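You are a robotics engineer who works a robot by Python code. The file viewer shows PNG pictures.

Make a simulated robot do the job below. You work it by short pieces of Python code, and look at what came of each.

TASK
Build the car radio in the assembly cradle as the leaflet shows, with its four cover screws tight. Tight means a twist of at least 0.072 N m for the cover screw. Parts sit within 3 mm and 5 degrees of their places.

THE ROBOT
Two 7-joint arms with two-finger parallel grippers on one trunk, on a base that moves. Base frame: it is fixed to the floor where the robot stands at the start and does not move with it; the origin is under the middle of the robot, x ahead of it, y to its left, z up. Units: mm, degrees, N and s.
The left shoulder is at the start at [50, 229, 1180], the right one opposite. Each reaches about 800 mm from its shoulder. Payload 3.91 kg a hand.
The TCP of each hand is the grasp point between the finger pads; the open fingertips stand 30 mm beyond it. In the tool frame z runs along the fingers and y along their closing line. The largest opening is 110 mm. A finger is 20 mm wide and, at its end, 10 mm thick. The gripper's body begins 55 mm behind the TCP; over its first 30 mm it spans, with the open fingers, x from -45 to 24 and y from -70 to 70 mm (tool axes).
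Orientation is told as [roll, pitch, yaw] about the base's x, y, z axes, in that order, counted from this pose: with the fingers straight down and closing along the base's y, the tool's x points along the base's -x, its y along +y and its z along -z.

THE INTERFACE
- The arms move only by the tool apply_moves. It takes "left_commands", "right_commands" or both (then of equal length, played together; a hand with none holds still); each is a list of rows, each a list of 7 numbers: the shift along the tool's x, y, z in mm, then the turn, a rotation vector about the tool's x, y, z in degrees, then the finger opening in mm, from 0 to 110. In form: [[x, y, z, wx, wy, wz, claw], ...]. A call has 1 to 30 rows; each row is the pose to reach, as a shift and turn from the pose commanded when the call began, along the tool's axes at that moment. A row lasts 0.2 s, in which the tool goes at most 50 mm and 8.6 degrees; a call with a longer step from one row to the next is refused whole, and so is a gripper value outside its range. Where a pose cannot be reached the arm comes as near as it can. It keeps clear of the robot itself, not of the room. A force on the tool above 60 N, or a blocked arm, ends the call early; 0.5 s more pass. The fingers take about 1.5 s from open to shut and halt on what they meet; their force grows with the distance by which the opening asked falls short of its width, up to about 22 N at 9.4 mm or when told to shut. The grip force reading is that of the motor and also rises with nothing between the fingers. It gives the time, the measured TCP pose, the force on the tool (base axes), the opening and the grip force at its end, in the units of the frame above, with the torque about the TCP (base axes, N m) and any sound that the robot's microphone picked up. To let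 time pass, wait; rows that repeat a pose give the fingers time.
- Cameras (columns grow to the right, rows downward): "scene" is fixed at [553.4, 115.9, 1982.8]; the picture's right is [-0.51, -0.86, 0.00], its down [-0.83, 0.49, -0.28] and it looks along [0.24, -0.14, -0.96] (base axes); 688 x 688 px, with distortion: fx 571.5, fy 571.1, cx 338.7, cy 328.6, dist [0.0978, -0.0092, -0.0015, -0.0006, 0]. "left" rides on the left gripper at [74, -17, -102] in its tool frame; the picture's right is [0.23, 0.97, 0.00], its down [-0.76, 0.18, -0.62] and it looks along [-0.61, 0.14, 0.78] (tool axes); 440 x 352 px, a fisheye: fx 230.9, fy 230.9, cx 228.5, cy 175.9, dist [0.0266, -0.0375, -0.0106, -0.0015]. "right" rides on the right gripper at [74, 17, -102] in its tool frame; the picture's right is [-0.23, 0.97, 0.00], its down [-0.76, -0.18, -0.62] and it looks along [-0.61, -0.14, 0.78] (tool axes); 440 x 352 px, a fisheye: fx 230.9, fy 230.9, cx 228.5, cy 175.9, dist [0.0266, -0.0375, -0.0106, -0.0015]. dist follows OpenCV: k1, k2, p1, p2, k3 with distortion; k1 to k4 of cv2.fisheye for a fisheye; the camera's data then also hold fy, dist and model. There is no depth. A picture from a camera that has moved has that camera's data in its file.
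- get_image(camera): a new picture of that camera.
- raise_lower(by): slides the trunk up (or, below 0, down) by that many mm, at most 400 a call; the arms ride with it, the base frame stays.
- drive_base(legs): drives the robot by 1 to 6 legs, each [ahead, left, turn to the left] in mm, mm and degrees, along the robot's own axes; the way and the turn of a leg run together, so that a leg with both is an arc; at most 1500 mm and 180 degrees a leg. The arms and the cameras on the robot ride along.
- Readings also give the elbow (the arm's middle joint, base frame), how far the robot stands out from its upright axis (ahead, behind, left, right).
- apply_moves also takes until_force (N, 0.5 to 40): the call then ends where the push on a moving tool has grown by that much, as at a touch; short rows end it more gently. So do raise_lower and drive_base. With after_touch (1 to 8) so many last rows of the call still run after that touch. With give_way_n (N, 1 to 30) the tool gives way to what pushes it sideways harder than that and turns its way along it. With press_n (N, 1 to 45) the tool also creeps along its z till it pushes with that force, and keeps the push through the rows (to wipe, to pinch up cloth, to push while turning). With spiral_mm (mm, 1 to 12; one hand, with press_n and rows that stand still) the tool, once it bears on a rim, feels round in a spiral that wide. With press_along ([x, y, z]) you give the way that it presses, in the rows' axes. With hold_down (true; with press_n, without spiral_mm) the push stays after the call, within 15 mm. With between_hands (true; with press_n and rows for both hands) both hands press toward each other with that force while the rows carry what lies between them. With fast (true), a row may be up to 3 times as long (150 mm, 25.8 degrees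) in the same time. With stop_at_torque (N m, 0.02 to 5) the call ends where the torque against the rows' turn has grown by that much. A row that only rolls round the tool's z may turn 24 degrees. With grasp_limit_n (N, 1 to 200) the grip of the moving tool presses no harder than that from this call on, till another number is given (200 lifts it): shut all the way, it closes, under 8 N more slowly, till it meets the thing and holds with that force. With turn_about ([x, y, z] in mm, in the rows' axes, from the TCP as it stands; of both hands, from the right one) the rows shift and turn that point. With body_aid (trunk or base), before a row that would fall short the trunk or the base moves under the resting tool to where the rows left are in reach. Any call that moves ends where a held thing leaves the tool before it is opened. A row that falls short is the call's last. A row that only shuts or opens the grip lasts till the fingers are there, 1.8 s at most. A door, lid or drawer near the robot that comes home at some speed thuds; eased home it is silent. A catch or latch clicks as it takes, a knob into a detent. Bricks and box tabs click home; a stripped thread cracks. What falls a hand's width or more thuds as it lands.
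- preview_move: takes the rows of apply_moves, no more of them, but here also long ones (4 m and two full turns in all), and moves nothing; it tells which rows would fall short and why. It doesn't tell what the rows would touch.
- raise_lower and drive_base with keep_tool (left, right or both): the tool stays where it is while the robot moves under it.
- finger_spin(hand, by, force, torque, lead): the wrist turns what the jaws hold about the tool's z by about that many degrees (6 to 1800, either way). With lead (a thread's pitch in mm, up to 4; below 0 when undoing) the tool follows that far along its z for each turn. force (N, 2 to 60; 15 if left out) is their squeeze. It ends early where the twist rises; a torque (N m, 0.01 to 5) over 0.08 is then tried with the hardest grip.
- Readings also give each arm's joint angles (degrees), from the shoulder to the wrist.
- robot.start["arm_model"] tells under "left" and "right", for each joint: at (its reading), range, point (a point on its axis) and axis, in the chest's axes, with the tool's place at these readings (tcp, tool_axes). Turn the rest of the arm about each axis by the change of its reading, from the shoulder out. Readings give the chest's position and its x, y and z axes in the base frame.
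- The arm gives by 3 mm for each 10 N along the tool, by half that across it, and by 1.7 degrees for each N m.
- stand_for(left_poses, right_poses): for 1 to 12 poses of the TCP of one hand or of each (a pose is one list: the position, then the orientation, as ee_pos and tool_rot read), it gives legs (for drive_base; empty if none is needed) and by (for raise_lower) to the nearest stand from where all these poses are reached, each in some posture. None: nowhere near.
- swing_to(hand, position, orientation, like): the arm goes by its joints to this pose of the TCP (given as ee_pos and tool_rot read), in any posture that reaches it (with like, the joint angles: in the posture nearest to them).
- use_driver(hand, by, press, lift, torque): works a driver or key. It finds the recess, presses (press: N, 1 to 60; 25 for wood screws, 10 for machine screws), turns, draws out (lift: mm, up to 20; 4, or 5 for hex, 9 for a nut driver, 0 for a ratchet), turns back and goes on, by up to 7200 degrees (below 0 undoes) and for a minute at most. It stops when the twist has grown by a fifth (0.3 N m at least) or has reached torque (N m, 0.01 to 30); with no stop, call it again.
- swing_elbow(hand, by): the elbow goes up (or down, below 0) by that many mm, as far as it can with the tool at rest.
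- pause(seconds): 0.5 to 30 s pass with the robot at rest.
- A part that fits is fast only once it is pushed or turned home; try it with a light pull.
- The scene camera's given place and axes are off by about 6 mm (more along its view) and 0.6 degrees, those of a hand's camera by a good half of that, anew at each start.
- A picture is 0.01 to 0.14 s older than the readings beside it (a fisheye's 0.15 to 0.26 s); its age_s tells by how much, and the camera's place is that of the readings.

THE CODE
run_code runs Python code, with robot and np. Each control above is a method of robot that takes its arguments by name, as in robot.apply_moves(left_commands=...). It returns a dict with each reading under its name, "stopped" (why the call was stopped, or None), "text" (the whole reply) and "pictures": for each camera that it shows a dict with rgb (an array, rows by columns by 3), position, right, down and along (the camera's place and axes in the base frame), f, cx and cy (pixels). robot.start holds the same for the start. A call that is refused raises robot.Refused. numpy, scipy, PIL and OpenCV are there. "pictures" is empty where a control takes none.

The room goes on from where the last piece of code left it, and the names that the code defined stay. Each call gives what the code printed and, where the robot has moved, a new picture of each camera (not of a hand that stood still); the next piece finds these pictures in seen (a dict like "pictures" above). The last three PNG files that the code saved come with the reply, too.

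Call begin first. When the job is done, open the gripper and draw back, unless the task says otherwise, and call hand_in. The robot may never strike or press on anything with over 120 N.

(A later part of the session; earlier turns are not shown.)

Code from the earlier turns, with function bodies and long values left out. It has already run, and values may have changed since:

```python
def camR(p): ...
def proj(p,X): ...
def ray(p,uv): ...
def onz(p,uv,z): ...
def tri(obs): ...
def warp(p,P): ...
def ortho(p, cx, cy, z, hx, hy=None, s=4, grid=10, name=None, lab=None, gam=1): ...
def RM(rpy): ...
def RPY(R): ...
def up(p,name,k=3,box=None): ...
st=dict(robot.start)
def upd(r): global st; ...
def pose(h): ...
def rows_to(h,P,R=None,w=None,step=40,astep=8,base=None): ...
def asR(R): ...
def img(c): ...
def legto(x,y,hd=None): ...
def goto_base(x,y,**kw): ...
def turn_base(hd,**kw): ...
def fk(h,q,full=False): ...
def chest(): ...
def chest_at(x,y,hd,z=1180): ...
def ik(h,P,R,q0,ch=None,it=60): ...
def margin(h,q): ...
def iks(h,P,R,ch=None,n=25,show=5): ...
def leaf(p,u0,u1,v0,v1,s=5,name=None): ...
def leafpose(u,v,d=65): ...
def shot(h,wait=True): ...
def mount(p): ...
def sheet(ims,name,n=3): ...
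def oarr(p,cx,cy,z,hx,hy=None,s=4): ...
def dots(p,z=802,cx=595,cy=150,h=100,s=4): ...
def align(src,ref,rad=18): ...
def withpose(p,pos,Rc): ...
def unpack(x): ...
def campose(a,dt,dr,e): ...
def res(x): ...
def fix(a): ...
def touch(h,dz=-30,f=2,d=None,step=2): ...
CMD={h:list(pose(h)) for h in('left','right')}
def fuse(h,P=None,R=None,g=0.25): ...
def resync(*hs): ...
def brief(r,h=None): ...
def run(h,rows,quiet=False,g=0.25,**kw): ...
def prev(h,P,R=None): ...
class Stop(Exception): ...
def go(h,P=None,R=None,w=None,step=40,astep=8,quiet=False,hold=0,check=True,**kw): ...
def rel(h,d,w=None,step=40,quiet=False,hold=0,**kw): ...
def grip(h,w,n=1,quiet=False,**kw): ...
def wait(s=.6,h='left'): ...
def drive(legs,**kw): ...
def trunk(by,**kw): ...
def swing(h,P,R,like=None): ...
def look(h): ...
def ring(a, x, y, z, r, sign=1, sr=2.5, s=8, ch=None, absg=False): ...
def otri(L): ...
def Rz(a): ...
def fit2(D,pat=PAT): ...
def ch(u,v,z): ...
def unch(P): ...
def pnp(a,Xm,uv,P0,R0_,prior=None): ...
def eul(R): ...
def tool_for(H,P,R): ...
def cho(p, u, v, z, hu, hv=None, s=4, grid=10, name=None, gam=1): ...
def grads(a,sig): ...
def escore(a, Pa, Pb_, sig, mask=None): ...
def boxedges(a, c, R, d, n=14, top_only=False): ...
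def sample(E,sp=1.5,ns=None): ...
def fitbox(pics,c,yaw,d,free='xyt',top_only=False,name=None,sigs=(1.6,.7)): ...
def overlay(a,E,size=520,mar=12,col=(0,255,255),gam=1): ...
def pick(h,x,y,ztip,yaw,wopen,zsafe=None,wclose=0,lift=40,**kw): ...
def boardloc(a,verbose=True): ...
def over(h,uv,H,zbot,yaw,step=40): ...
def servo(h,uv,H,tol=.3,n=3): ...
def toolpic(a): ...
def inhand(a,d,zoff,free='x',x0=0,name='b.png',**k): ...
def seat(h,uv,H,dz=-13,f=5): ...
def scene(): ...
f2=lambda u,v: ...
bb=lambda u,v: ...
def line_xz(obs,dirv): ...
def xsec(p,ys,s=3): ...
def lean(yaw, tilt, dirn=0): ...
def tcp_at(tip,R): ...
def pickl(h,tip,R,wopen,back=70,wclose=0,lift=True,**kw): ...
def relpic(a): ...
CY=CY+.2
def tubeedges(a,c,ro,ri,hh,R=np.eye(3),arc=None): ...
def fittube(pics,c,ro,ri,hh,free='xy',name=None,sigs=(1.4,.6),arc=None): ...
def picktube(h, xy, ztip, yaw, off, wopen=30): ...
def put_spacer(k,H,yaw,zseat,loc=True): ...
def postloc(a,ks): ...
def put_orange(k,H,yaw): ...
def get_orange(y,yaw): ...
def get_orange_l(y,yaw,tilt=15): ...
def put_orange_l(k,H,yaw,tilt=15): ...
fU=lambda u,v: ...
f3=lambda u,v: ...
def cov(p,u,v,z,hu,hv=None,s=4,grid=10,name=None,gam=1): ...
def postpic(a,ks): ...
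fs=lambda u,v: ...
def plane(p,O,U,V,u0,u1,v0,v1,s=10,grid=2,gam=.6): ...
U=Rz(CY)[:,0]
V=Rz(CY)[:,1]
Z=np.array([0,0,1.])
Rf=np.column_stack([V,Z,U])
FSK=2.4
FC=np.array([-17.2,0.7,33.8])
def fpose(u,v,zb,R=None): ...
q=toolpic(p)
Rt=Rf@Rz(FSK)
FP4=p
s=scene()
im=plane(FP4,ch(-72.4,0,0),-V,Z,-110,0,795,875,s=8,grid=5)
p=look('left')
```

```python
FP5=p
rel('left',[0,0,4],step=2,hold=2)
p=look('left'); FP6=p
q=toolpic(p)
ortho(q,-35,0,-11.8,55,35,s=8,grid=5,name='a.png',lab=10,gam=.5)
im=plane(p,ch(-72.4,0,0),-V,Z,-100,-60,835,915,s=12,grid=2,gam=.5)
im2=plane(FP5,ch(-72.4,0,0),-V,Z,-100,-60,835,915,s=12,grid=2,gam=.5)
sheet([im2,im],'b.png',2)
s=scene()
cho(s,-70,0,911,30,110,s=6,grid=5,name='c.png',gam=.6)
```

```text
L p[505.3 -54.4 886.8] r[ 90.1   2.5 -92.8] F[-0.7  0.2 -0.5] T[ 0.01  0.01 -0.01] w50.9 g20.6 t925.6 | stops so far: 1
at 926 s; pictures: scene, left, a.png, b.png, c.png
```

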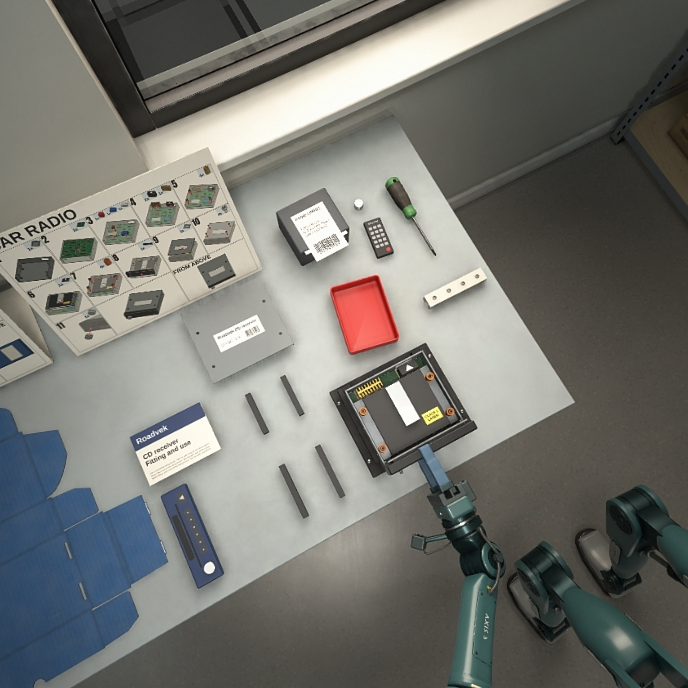

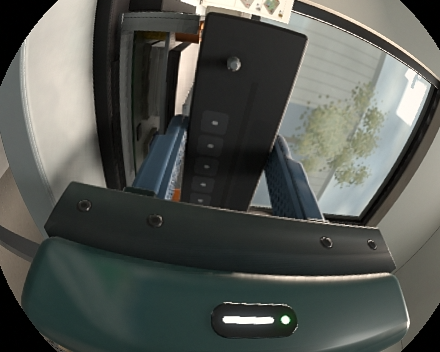

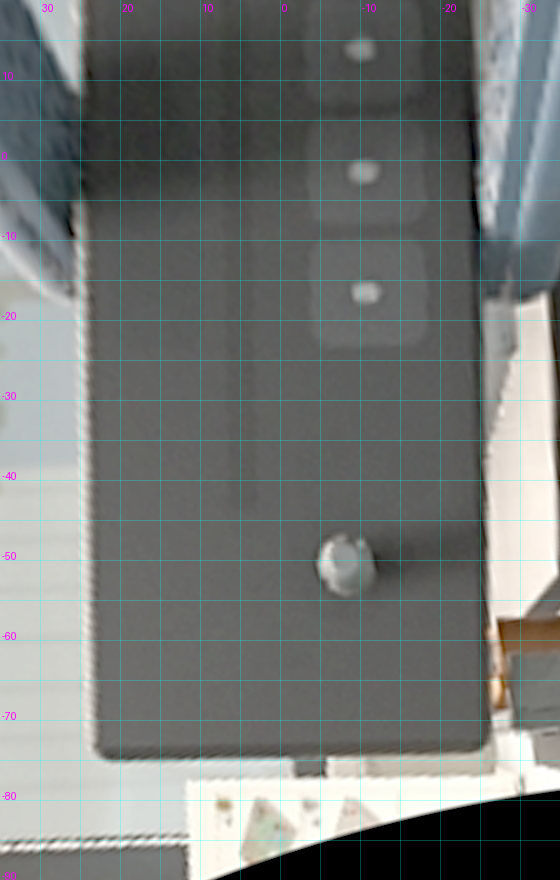

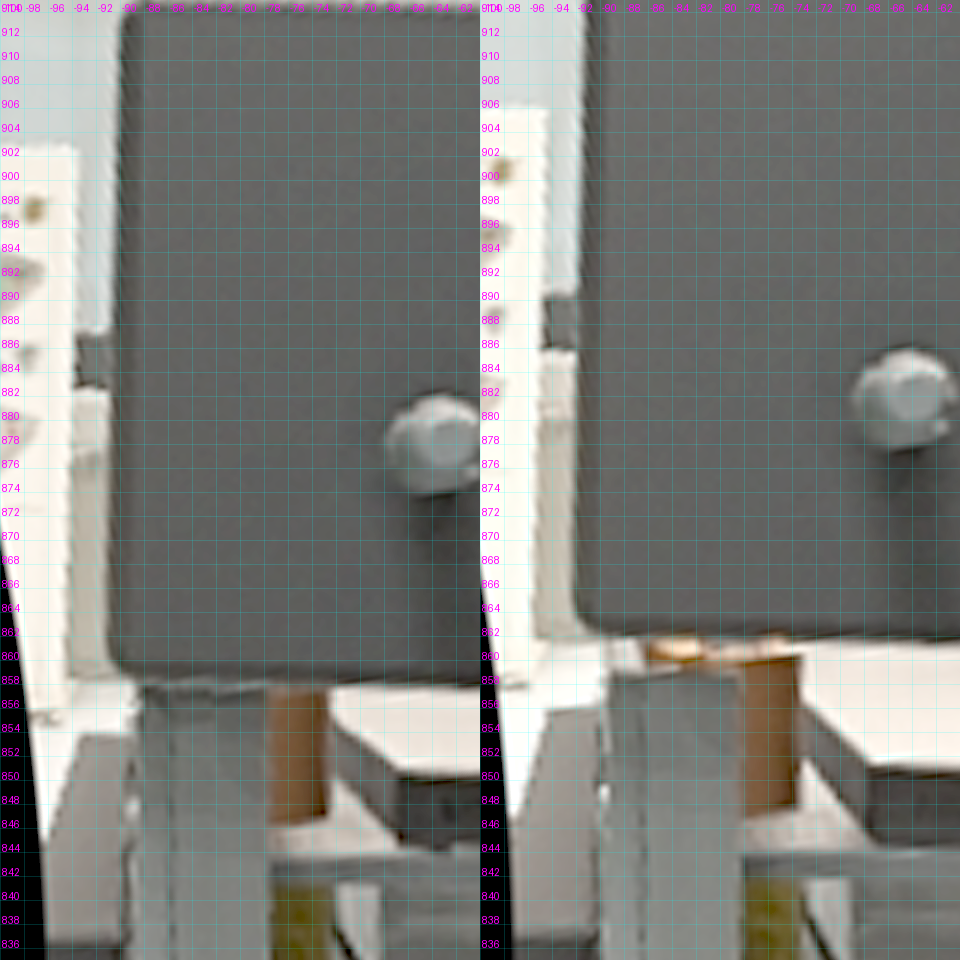

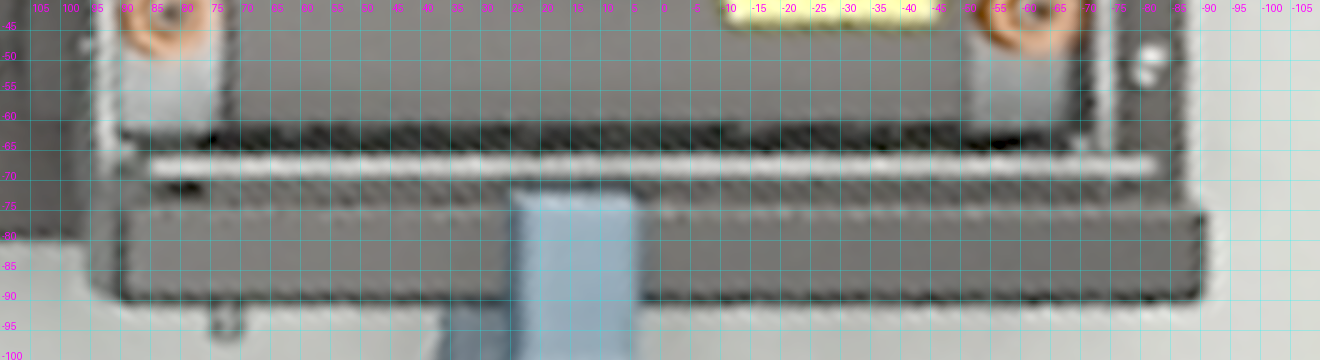

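```python
FSK=1.35; FC=np.array([-16.6,0.1,33.8]); Rt=Rf@Rz(FSK)
def fnow():
    X=unch(CMD['left'][0]+CMD['left'][1]@FC); X[2]-=25; return X
def fview(p,name='b.png'):
    zb=fnow()[2]
    return plane(p,ch(-72.4,0,0),-V,Z,-100,-60,zb-25,zb+55,s=9,grid=2,gam=.5)
print(fnow())
go('left',fpose(-68.2,-0.8,866),Rt,step=2,hold=1)
go('left',fpose(-68.2,-0.8,862),Rt,step=2,hold=2)
a=look('left'); i1=fview(a)
r=rel('left',[0,0,-8],step=.5,until_force=1.8)
print(fnow())
b=look('left'); i2=fview(b)
sheet([i1,i2],'b.png',2)
```

```text
[-67.39  -0.1  860.84]
L p[503.5 -56.4 890.4] r[ 89.9   1.4 -92.4] F[-0.2  0.3 -1. ] T[ 0.03  0.02 -0.03] w50.5 g20.5 t927.1 | stops so far: 1
L p[504.2 -57.3 887.7] r[ 89.9   1.4 -92.4] F[-0.1  0.2 -1.3] T[0.02 0.03 0.  ] w50.5 g20.6 t928.0 | stops so far: 1
L p[504.2 -55.7 883.6] r[ 90.1   1.3 -92.4] F[1.2 0.1 0.6] T[-0.13 -0.06  0.01] w50.5 g20.9 t931.2 | stops so far: 1 / stopped in row 11 (left hand): the force on the tool changed by as much as was asked
[-68.27  -1.01 858.31]
at 932 s; pictures: scene, b.png
```

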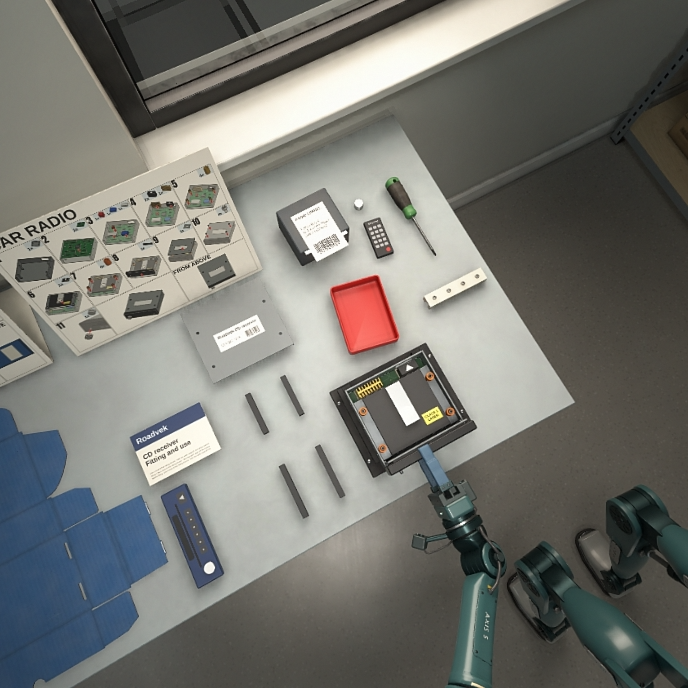

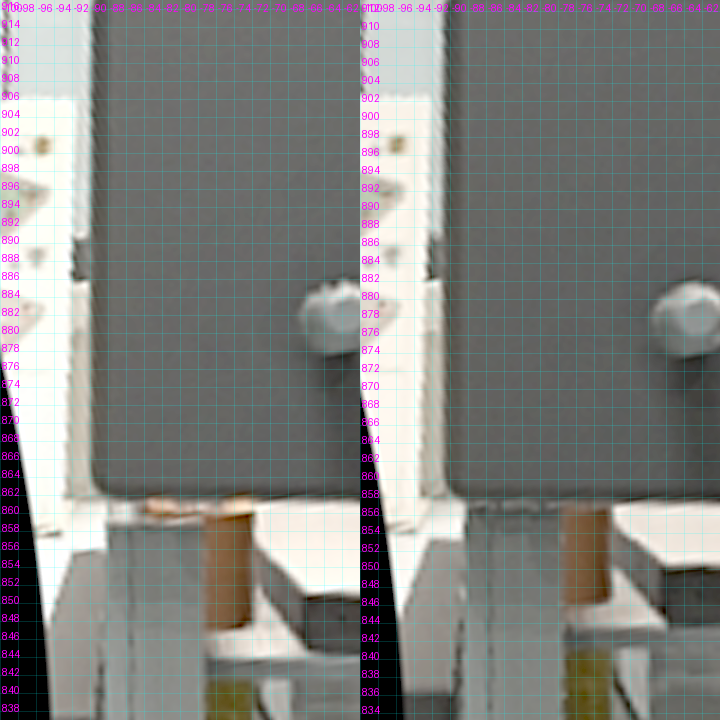

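```python
def ftry(du,dv=0,lift=3,dn=9,f=1.8):
    rel('left',[0,0,lift],step=3,quiet=True)
    rel('left',du*U+dv*V+[0,0,1],step=3,quiet=True)
    r0=rel('left',[0,0,-1],step=3,hold=3,quiet=True); T0=np.array(st['left_wrist_torque']);F0=np.array(st['left_ft_force'])
    r=rel('left',[0,0,-dn],step=.5,until_force=f,quiet=True)
    print(fnow(),'dT',np.array(st['left_wrist_torque'])-T0,'dF',np.array(st['left_ft_force'])-F0,r['stopped'])
    return r
r=ftry(0.6,0.3)
b=look('left'); fview(b).save('b.png')
```

```text
L p[504.9 -55.7 883.9] r[ 90.1   1.2 -92.4] F[0.9 1.3 0.7] T[-0.11  0.    0.05] w50.5 g20.9 t936.2 | stops so far: 1 / stopped in row 9 (left hand): the force on the tool changed by as much as was asked
[-67.96  -0.88 858.62] dT [-0.14 -0.01  0.05] dF [1.4 0.9 0.9] stopped in row 9 (left hand): the force on the tool changed by as much as was asked; the commanded pose now lies on the row's line, as far along as the tool got
at 937 s; pictures: scene, b.png
```

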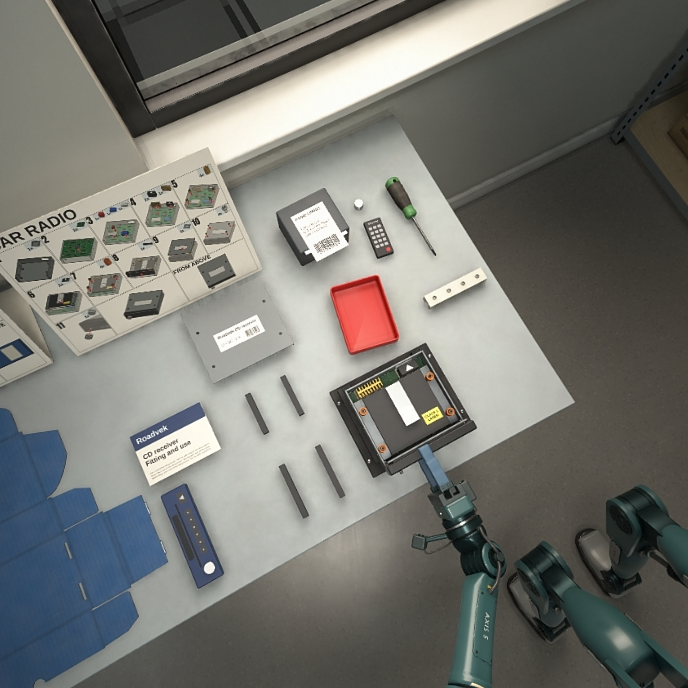

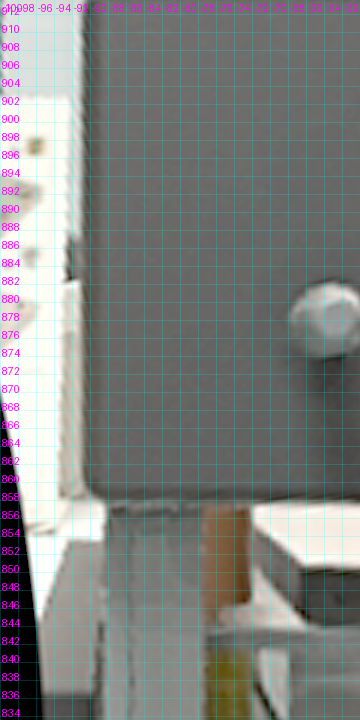

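```python
S_on=scene(); u_on=fnow()
rel('left',[0,0,4],step=3,quiet=True)
rel('left',-11*U,step=4,quiet=True)
r=rel('left',[0,0,-10],step=1,until_force=1.8,quiet=True); print(fnow())
rel('left',[0,0,0],hold=3,quiet=True); T0=np.array(st['left_wrist_torque']); ub=fnow()
S_off=scene()
r=rel('left',10*U,step=.4,until_force=2)
print(fnow(),'dT',np.array(st['left_wrist_torque'])-T0)
r=rel('left',[0,0,0],hold=4); print(st['left_mean force'])
S_t=scene(); u_t=fnow()
sheet([cho(s_,-72,0,z_,20,105,s=7,grid=5,gam=.7) for s_,z_ in((S_on,908),(S_off,859),(S_t,902))],'c.png',1)
```

```text
[-78.95  -0.83 852.47]
L p[498.7 -54.9 878.1] r[ 90.    1.4 -92.4] F[-0.8  0.7 -0.1] T[-0.03  0.08 -0.06] w50.5 g20.6 t945.0 | stops so far: 1 / stopped in row 13 (left hand): the force on the tool changed by as much as was asked
[-73.92  -0.64 852.65] dT [-0.04  0.07 -0.06]
L p[498.7 -54.9 877.9] r[ 90.    1.4 -92.4] F[-1.1 -0.3 -1.3] T[ 0.03  0.03 -0.04] w50.5 g20.3 t946.0 | stops so far: 1
[-0.03, 0.08, -0.83]
at 946 s; pictures: scene, left, c.png
```

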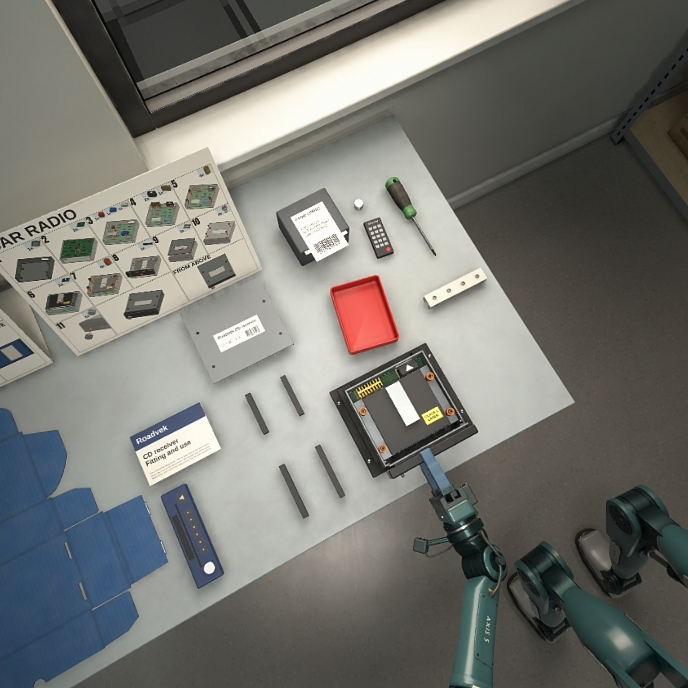

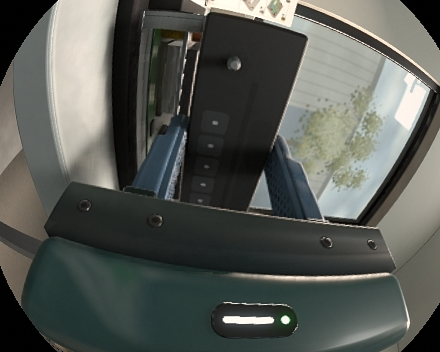

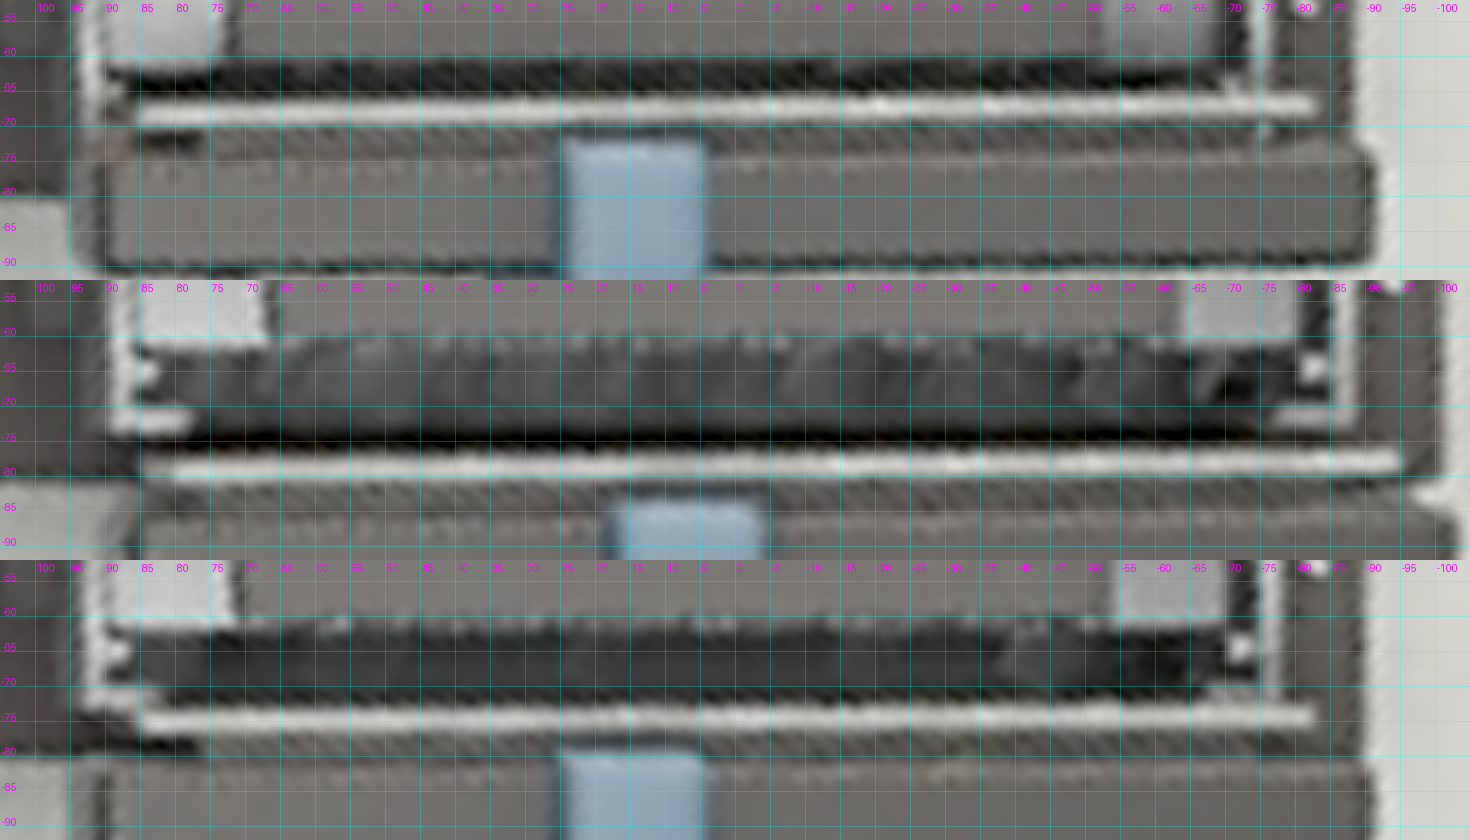

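```python
def tongue(s,u0,z):
    out=[]
    for v0,v1 in ((35,75),(-20,20),(-62,-25)):
        us=np.arange(u0-4,u0+4.01,.1); vs=np.arange(v0,v1,.25)
        X=np.array([[ch(u,v,z) for v in vs] for u in us]); g=warp(s,X).astype(float).mean((1,2))
        k=g.argmax(); lo=max(g[:k+1].min(),g[k:].min()); w=np.clip(g-(lo+.4*(g[k]-lo)),0,None); out.append(((v0+v1)/2,(w*us).sum()/w.sum()))
    out=np.array(out); c=np.polyfit(out[:,0],out[:,1],1); return np.polyval(c,[82,-82]).round(2)
print('on',tongue(S_on,-68,908),'off',tongue(S_off,-79,902),'touch',tongue(S_t,-75,902))
rel('left',-1.5*U,step=3,quiet=True)
rel('left',[0,0,12],step=3,quiet=True)
rel('left',8.0*U,step=3,quiet=True)
rel('left',[0,0,-2.5],step=3,hold=2,quiet=True)
print(fnow()); s=scene(); print(tongue(s,-68,fnow()[2]+50))
b=look('left'); fview(b).save('b.png')
```

```text
on [-68.46 -66.84] off [-78.83 -77.38] touch [-75.14 -74.22]
[-68.05  -0.75 862.17]
[-69.32 -68.27]
at 950 s; pictures: scene, left, b.png
```

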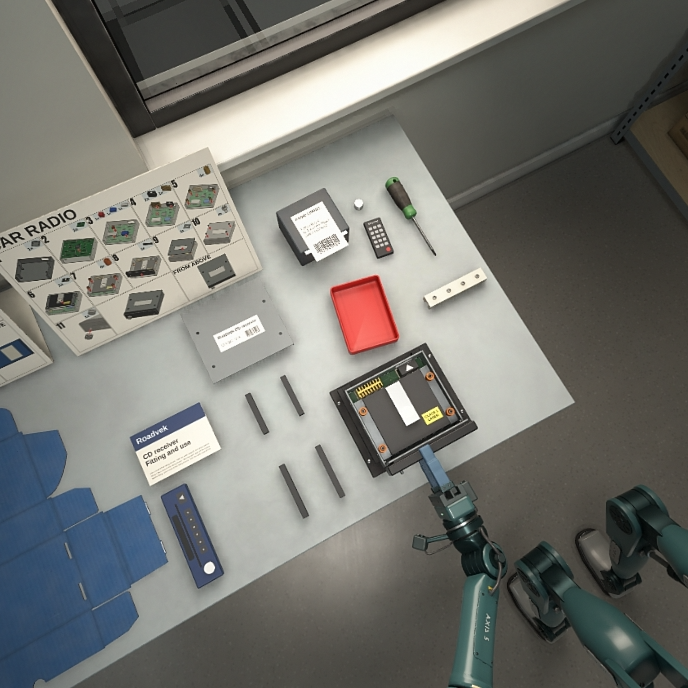

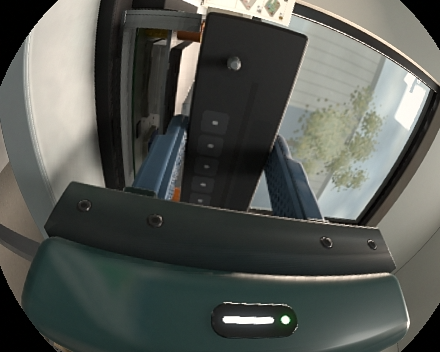

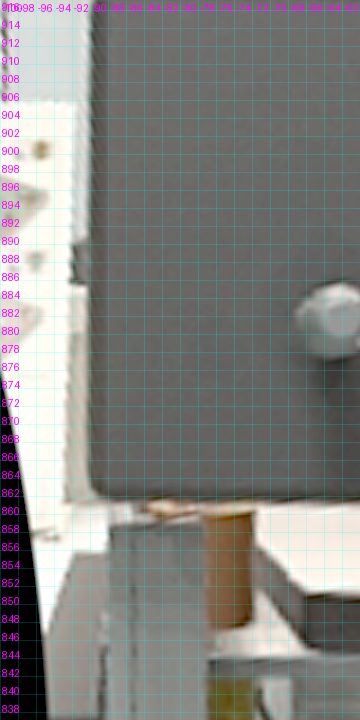

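```python
rel('left',0.65*U+[0,0,-1.5],step=3,hold=2,quiet=True)
s=scene(); print(fnow(),tongue(s,-68,fnow()[2]+50))
r=rel('left',[0,0,-12],step=.5,until_force=2)
s=scene(); print(fnow(),tongue(s,-68,fnow()[2]+50))
b=look('left'); fview(b).save('b.png')
```

```text
[-67.66  -0.89 860.83] [-68.26 -67.27]
L p[504.8 -55.8 885.3] r[ 90.2   1.2 -92.3] F[-0.5 -1.2  0.1] T[-0.14  0.    0.04] w50.5 g20.6 t952.4 | stops so far: 1 / stopped in row 7 (left hand): the force on the tool changed by as much as was asked
[-67.69  -0.81 860.04] [-68.18 -66.97]
at 953 s; pictures: scene, b.png
```

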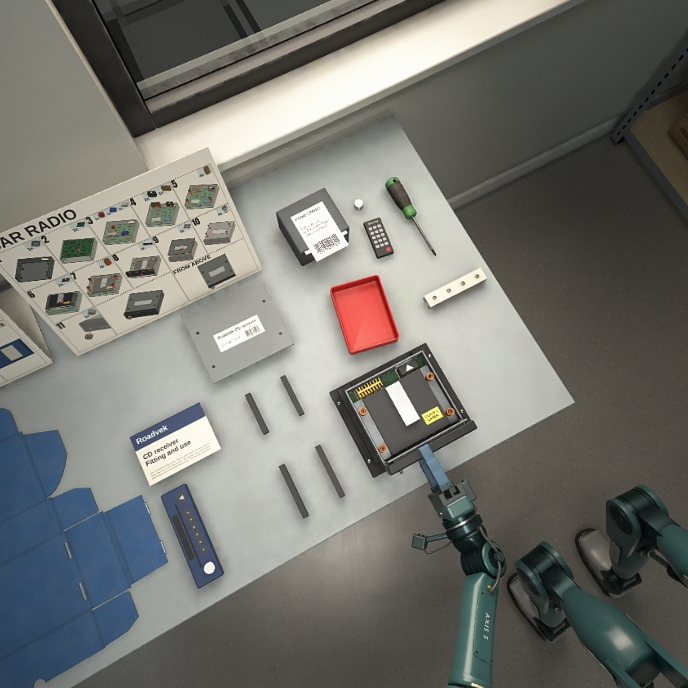

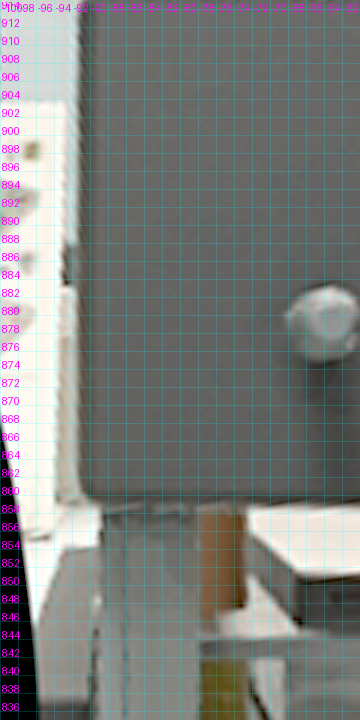

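```python
def fstat():
    s=scene(); print(fnow(),'tongue',tongue(s,-68,fnow()[2]+50),'F',st['left_mean force'],'T',st['left_wrist_torque'])
rel('left',-0.7*U,hold=3,quiet=True); fstat()
r=rel('left',[0,0,-10],step=.5,until_force=2); fstat()
```

```text
[-68.21  -0.75 859.64] tongue [-68.99 -68.03] F [0.32, -0.27, -0.52] T [0.03, 0.03, 0.01]
L p[504.2 -54.4 875.3] r[ 89.9   1.4 -92.4] F[ 0.   0.  -1.3] T[0.   0.03 0.  ] w50.5 g20.9 t958.2 | stops so far: 1
[-68.27  -0.38 849.71] tongue [-68.26 -67.39] F [0.32, -0.27, -0.52] T [0.0, 0.03, 0.0]
at 958 s; pictures: scene, left
```

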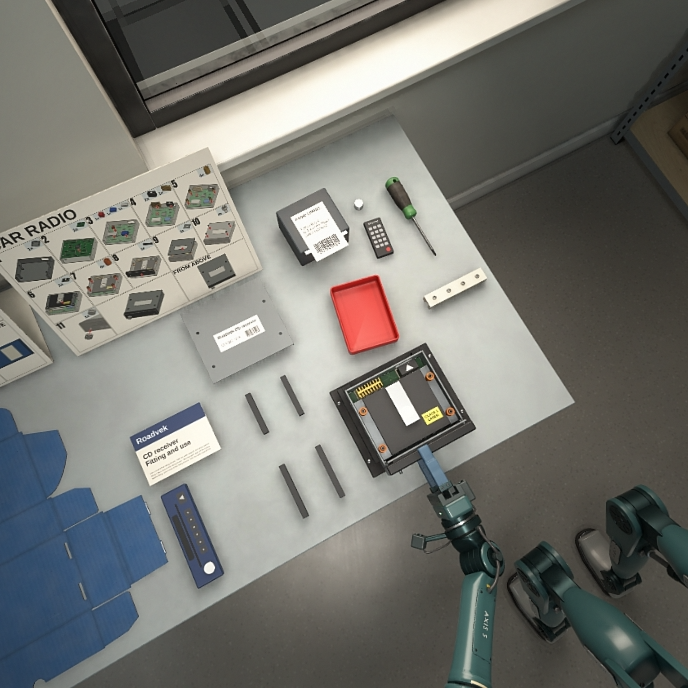

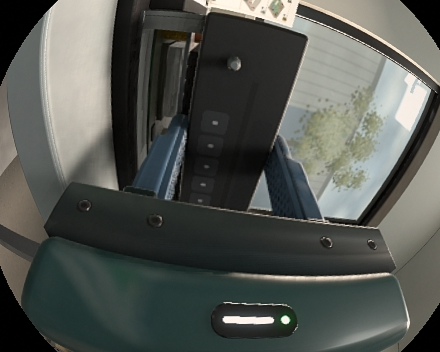

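```python
r=rel('left',[0,0,-18],step=1,until_force=3); fstat()
b=look('left'); plane(b,ch(-72.4,0,0),-V,Z,-110,0,795,875,s=8,grid=5).save('b.png')
```

```text
L p[503.2 -55.8 857. ] r[ 90.    1.3 -92.3] F[-0.1  0.8 -0.6] T[ 0.   -0.02  0.  ] w50.5 g20.2 t962.4 | stops so far: 1
[-68.54  -0.45 831.72] tongue [-68.72 -67.72] F [0.32, -0.27, -0.52] T [0.0, -0.02, 0.0]
at 963 s; pictures: scene, left, b.png
```

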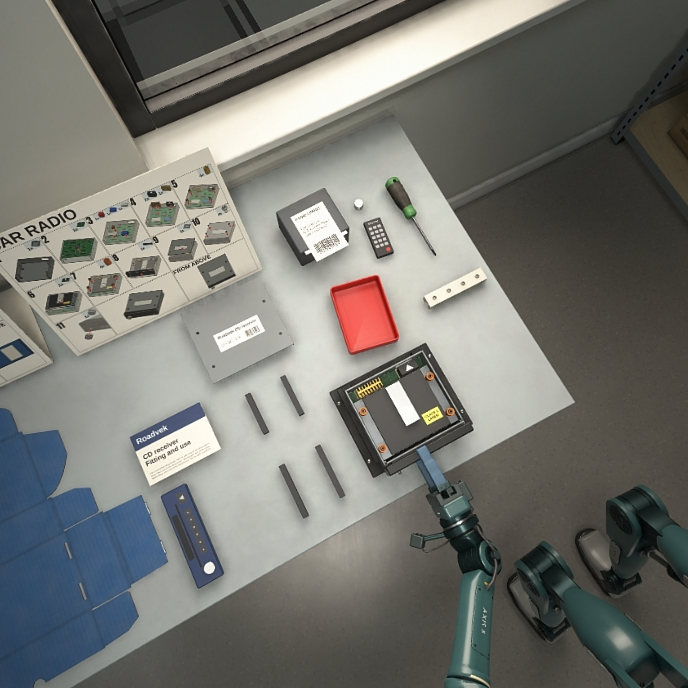

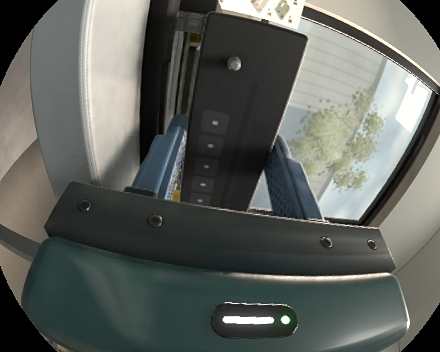

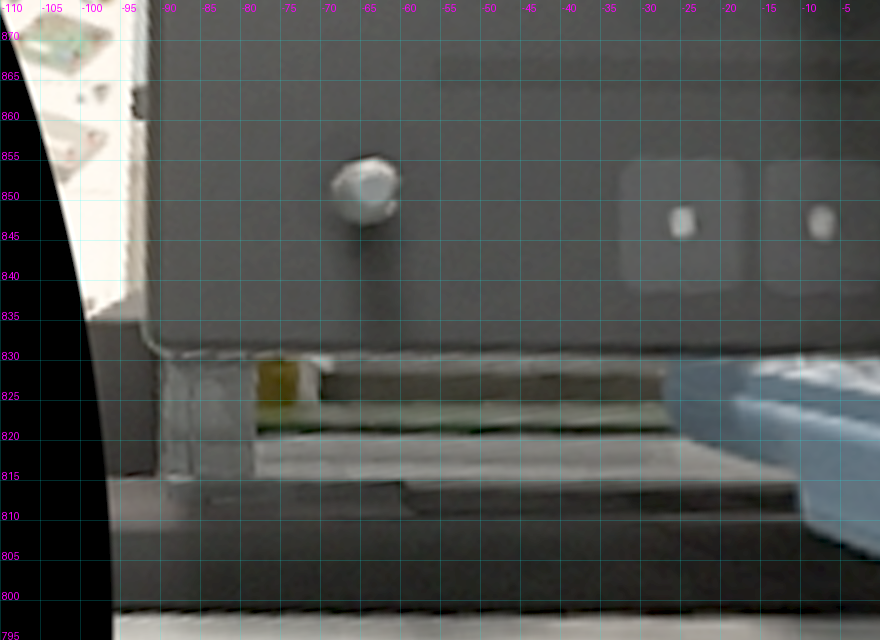

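```python
grip('left',55,2,quiet=True)
a=look('left')
r=rel('left',-12*U,step=1,until_force=3)
r=rel('left',[0,0,-8],step=1,until_force=2)
b=look('left')
r=rel('left',-12*U,step=1,until_force=3)
r=rel('left',-25*U+[0,0,5],step=5)
c=look('left')
sheet([plane(x,ch(-89.5,0,0),-V,Z,-110,0,795,895,s=5,grid=5) for x in (a,b,c)],'b.png',3)
```

```text
L p[492.5 -56.7 854.8] r[ 90.    1.4 -92.3] F[ 1.   0.7 -0.6] T[0.01 0.01 0.02] w54.7 g0.7 t967.0 | stops so far: 1
L p[491.4 -55.3 847.7] r[ 89.9   1.4 -92.3] F[ 1.   0.7 -0.9] T[ 0.01 -0.01  0.  ] w54.6 g0.7 t969.1 | stops so far: 1
L p[489.5 -54.2 847.1] r[ 90.    1.4 -92.4] F[ 0.   0.5 -0.3] T[ 0.03  0.02 -0.01] w54.7 g0.2 t971.2 | stops so far: 1 / stopped in row 5 (left hand): the force on the tool changed by as much as was asked
L p[464.  -53.2 853.6] r[ 90.    1.4 -92.2] F[-0.8 -0.7  0.2] T[-0.02 -0.01 -0.02] w54.5 g0.1 t972.9 | stops so far: 1
at 973 s; pictures: scene, left, b.png
```

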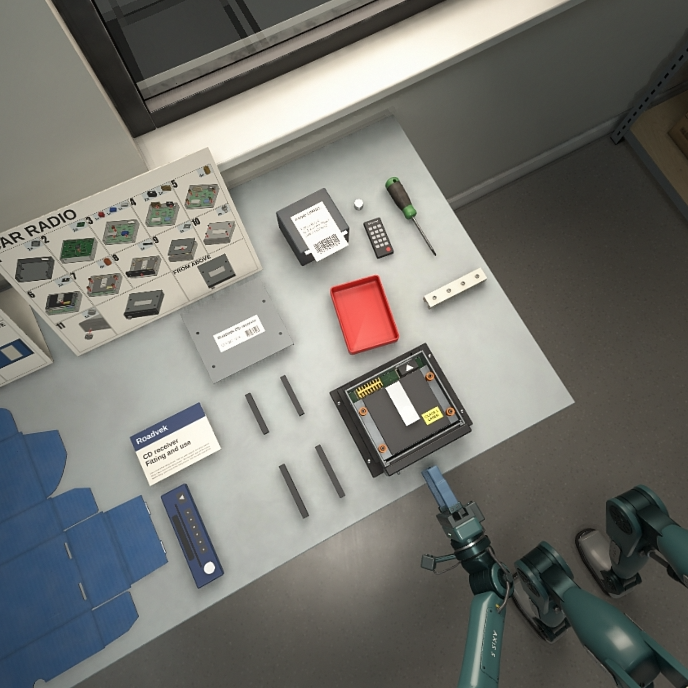

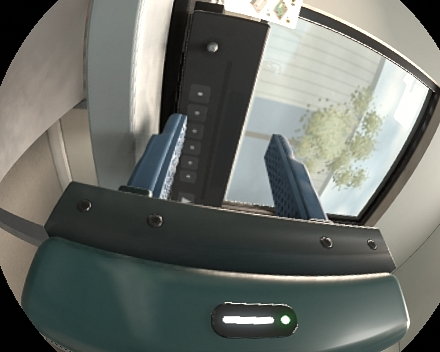

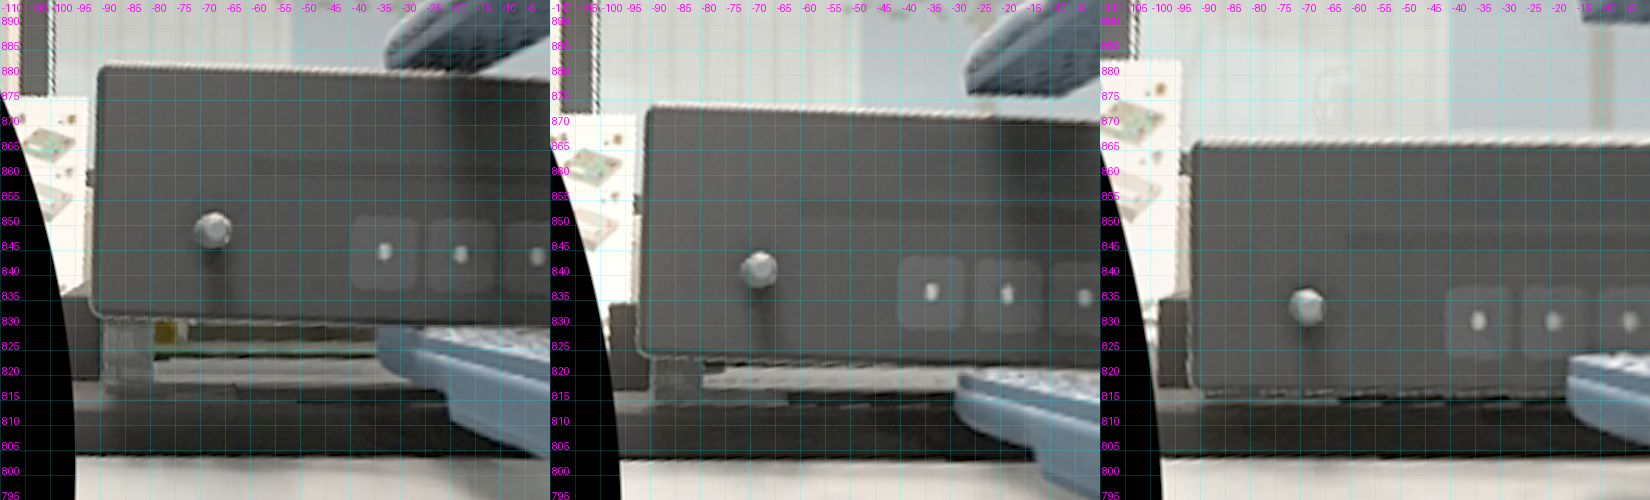

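```python
go('left',ch(-135,0,892),Rf,w=0,step=10,hold=3,quiet=True)
go('left',ch(-105,0,888),Rf,step=10,hold=1,quiet=True)
r=rel('left',[0,0,-20],step=1,until_force=2)
a=look('left')
r=rel('left',[0,0,-8],step=.4,until_force=12)
rel('left',[0,0,0],hold=3); print(st['left_mean force'])
b=look('left')
rel('left',[0,0,8],step=3,hold=1)
c=look('left')
sheet([plane(x,ch(-89.5,0,0),-V,Z,-110,0,795,895,s=5,grid=5) for x in (a,b,c)],'b.png',3)
```

```text
L p[500.6 -70.9 876.8] r[ 89.8  -0.1 -92.7] F[0.1 0.7 0.7] T[ 0.01 -0.01  0.05] w0.0 g14.5 t979.8 | stops so far: 1 / stopped in row 16 (left hand): the force on the tool changed by as much as was asked
L p[500.5 -70.9 876.3] r[ 90.5  -0.2 -92.6] F[1.1 0.3 2.7] T[ 0.06 -0.07  0.03] w0.0 g14.0 t985.1 | stops so far: 1 / stopped in row 21 (left hand): the force on the tool changed by as much as was asked
L p[500.5 -71.  876.5] r[ 90.3   0.1 -92.6] F[0.  0.4 2.8] T[-0.03 -0.06 -0.02] w0.0 g14.2 t986.1 | stops so far: 1
[-0.05, 0.1, 2.67]
L p[499.6 -72.  882.5] r[ 89.9   0.1 -92.6] F[-0.1  0.  -0.9] T[0.01 0.01 0.  ] w0.0 g14.1 t987.4 | stops so far: 1
at 988 s; pictures: scene, left, b.png
```

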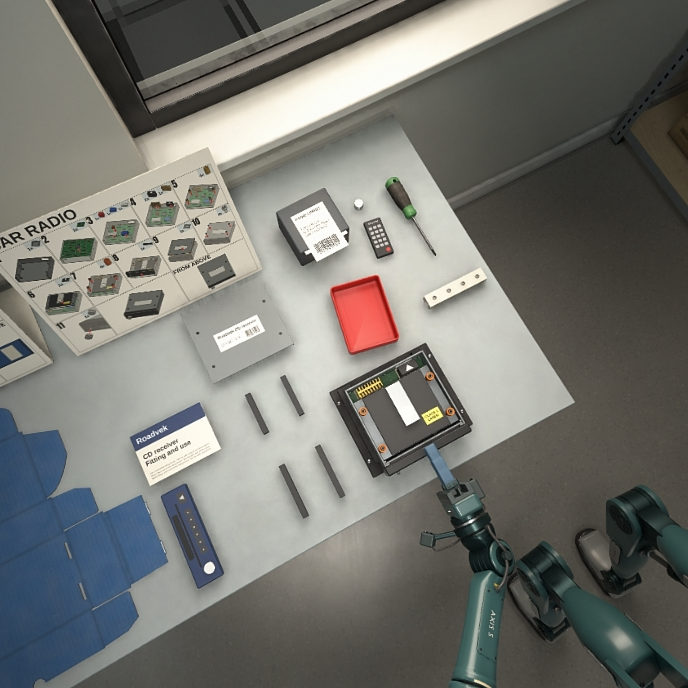

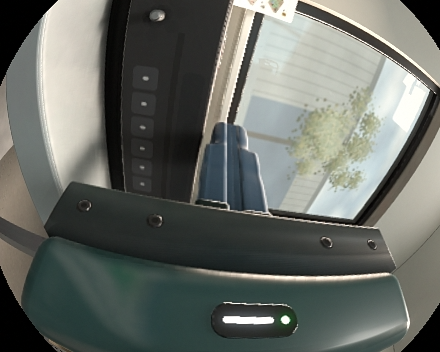

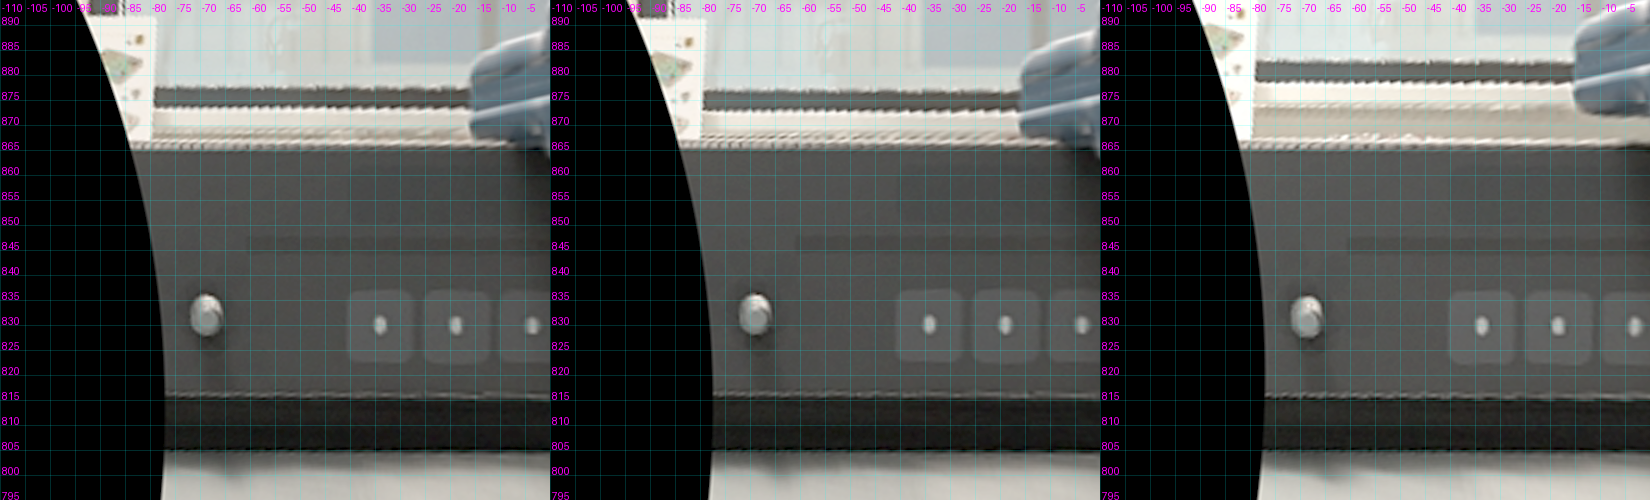

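```python
rel('left',[0,0,50],step=20,w=60,quiet=True)
Rv=lean(CY-90,45,CY)
go('left',ch(-105,10,925),Rv,step=15,astep=5,hold=1)
a=look('left'); up(a,'a.png',2)
Rv=lean(CY-90,0,CY)
print(prev('left',ch(-60,30,920),Rv))
go('left',ch(-60,30,920),Rv,step=15,astep=5,hold=1)
b=look('left'); up(b,'b.png',2)
print(st['left_joint angles'],st['left_elbow'])
sheet([cho(x,-65,70,859,30,30,s=10,grid=5,gam=.6) for x in (a,b)],'c.png',2)
```

```text
L p[501.1 -60.8 924. ] r[ 44.9  -0.1 -92.8] F[0.3 0.6 0.3] T[ 0.   -0.01  0.01] w59.9 g0.1 t991.5 | stops so far: 1
every row is in reach
L p[548.  -43.4 917.4] r[ -0.1  -0.2 -92.5] F[0.8 0.  1.2] T[-0.03 -0.01  0.  ] w59.9 g0.0 t994.1 | stops so far: 1
[89.4, 43.4, -89.0, 65.9, 89.4, -90.3, -69.7] [262.8, 52.6, 1108.0]
at 995 s; pictures: scene, left, a.png, b.png, c.png
```

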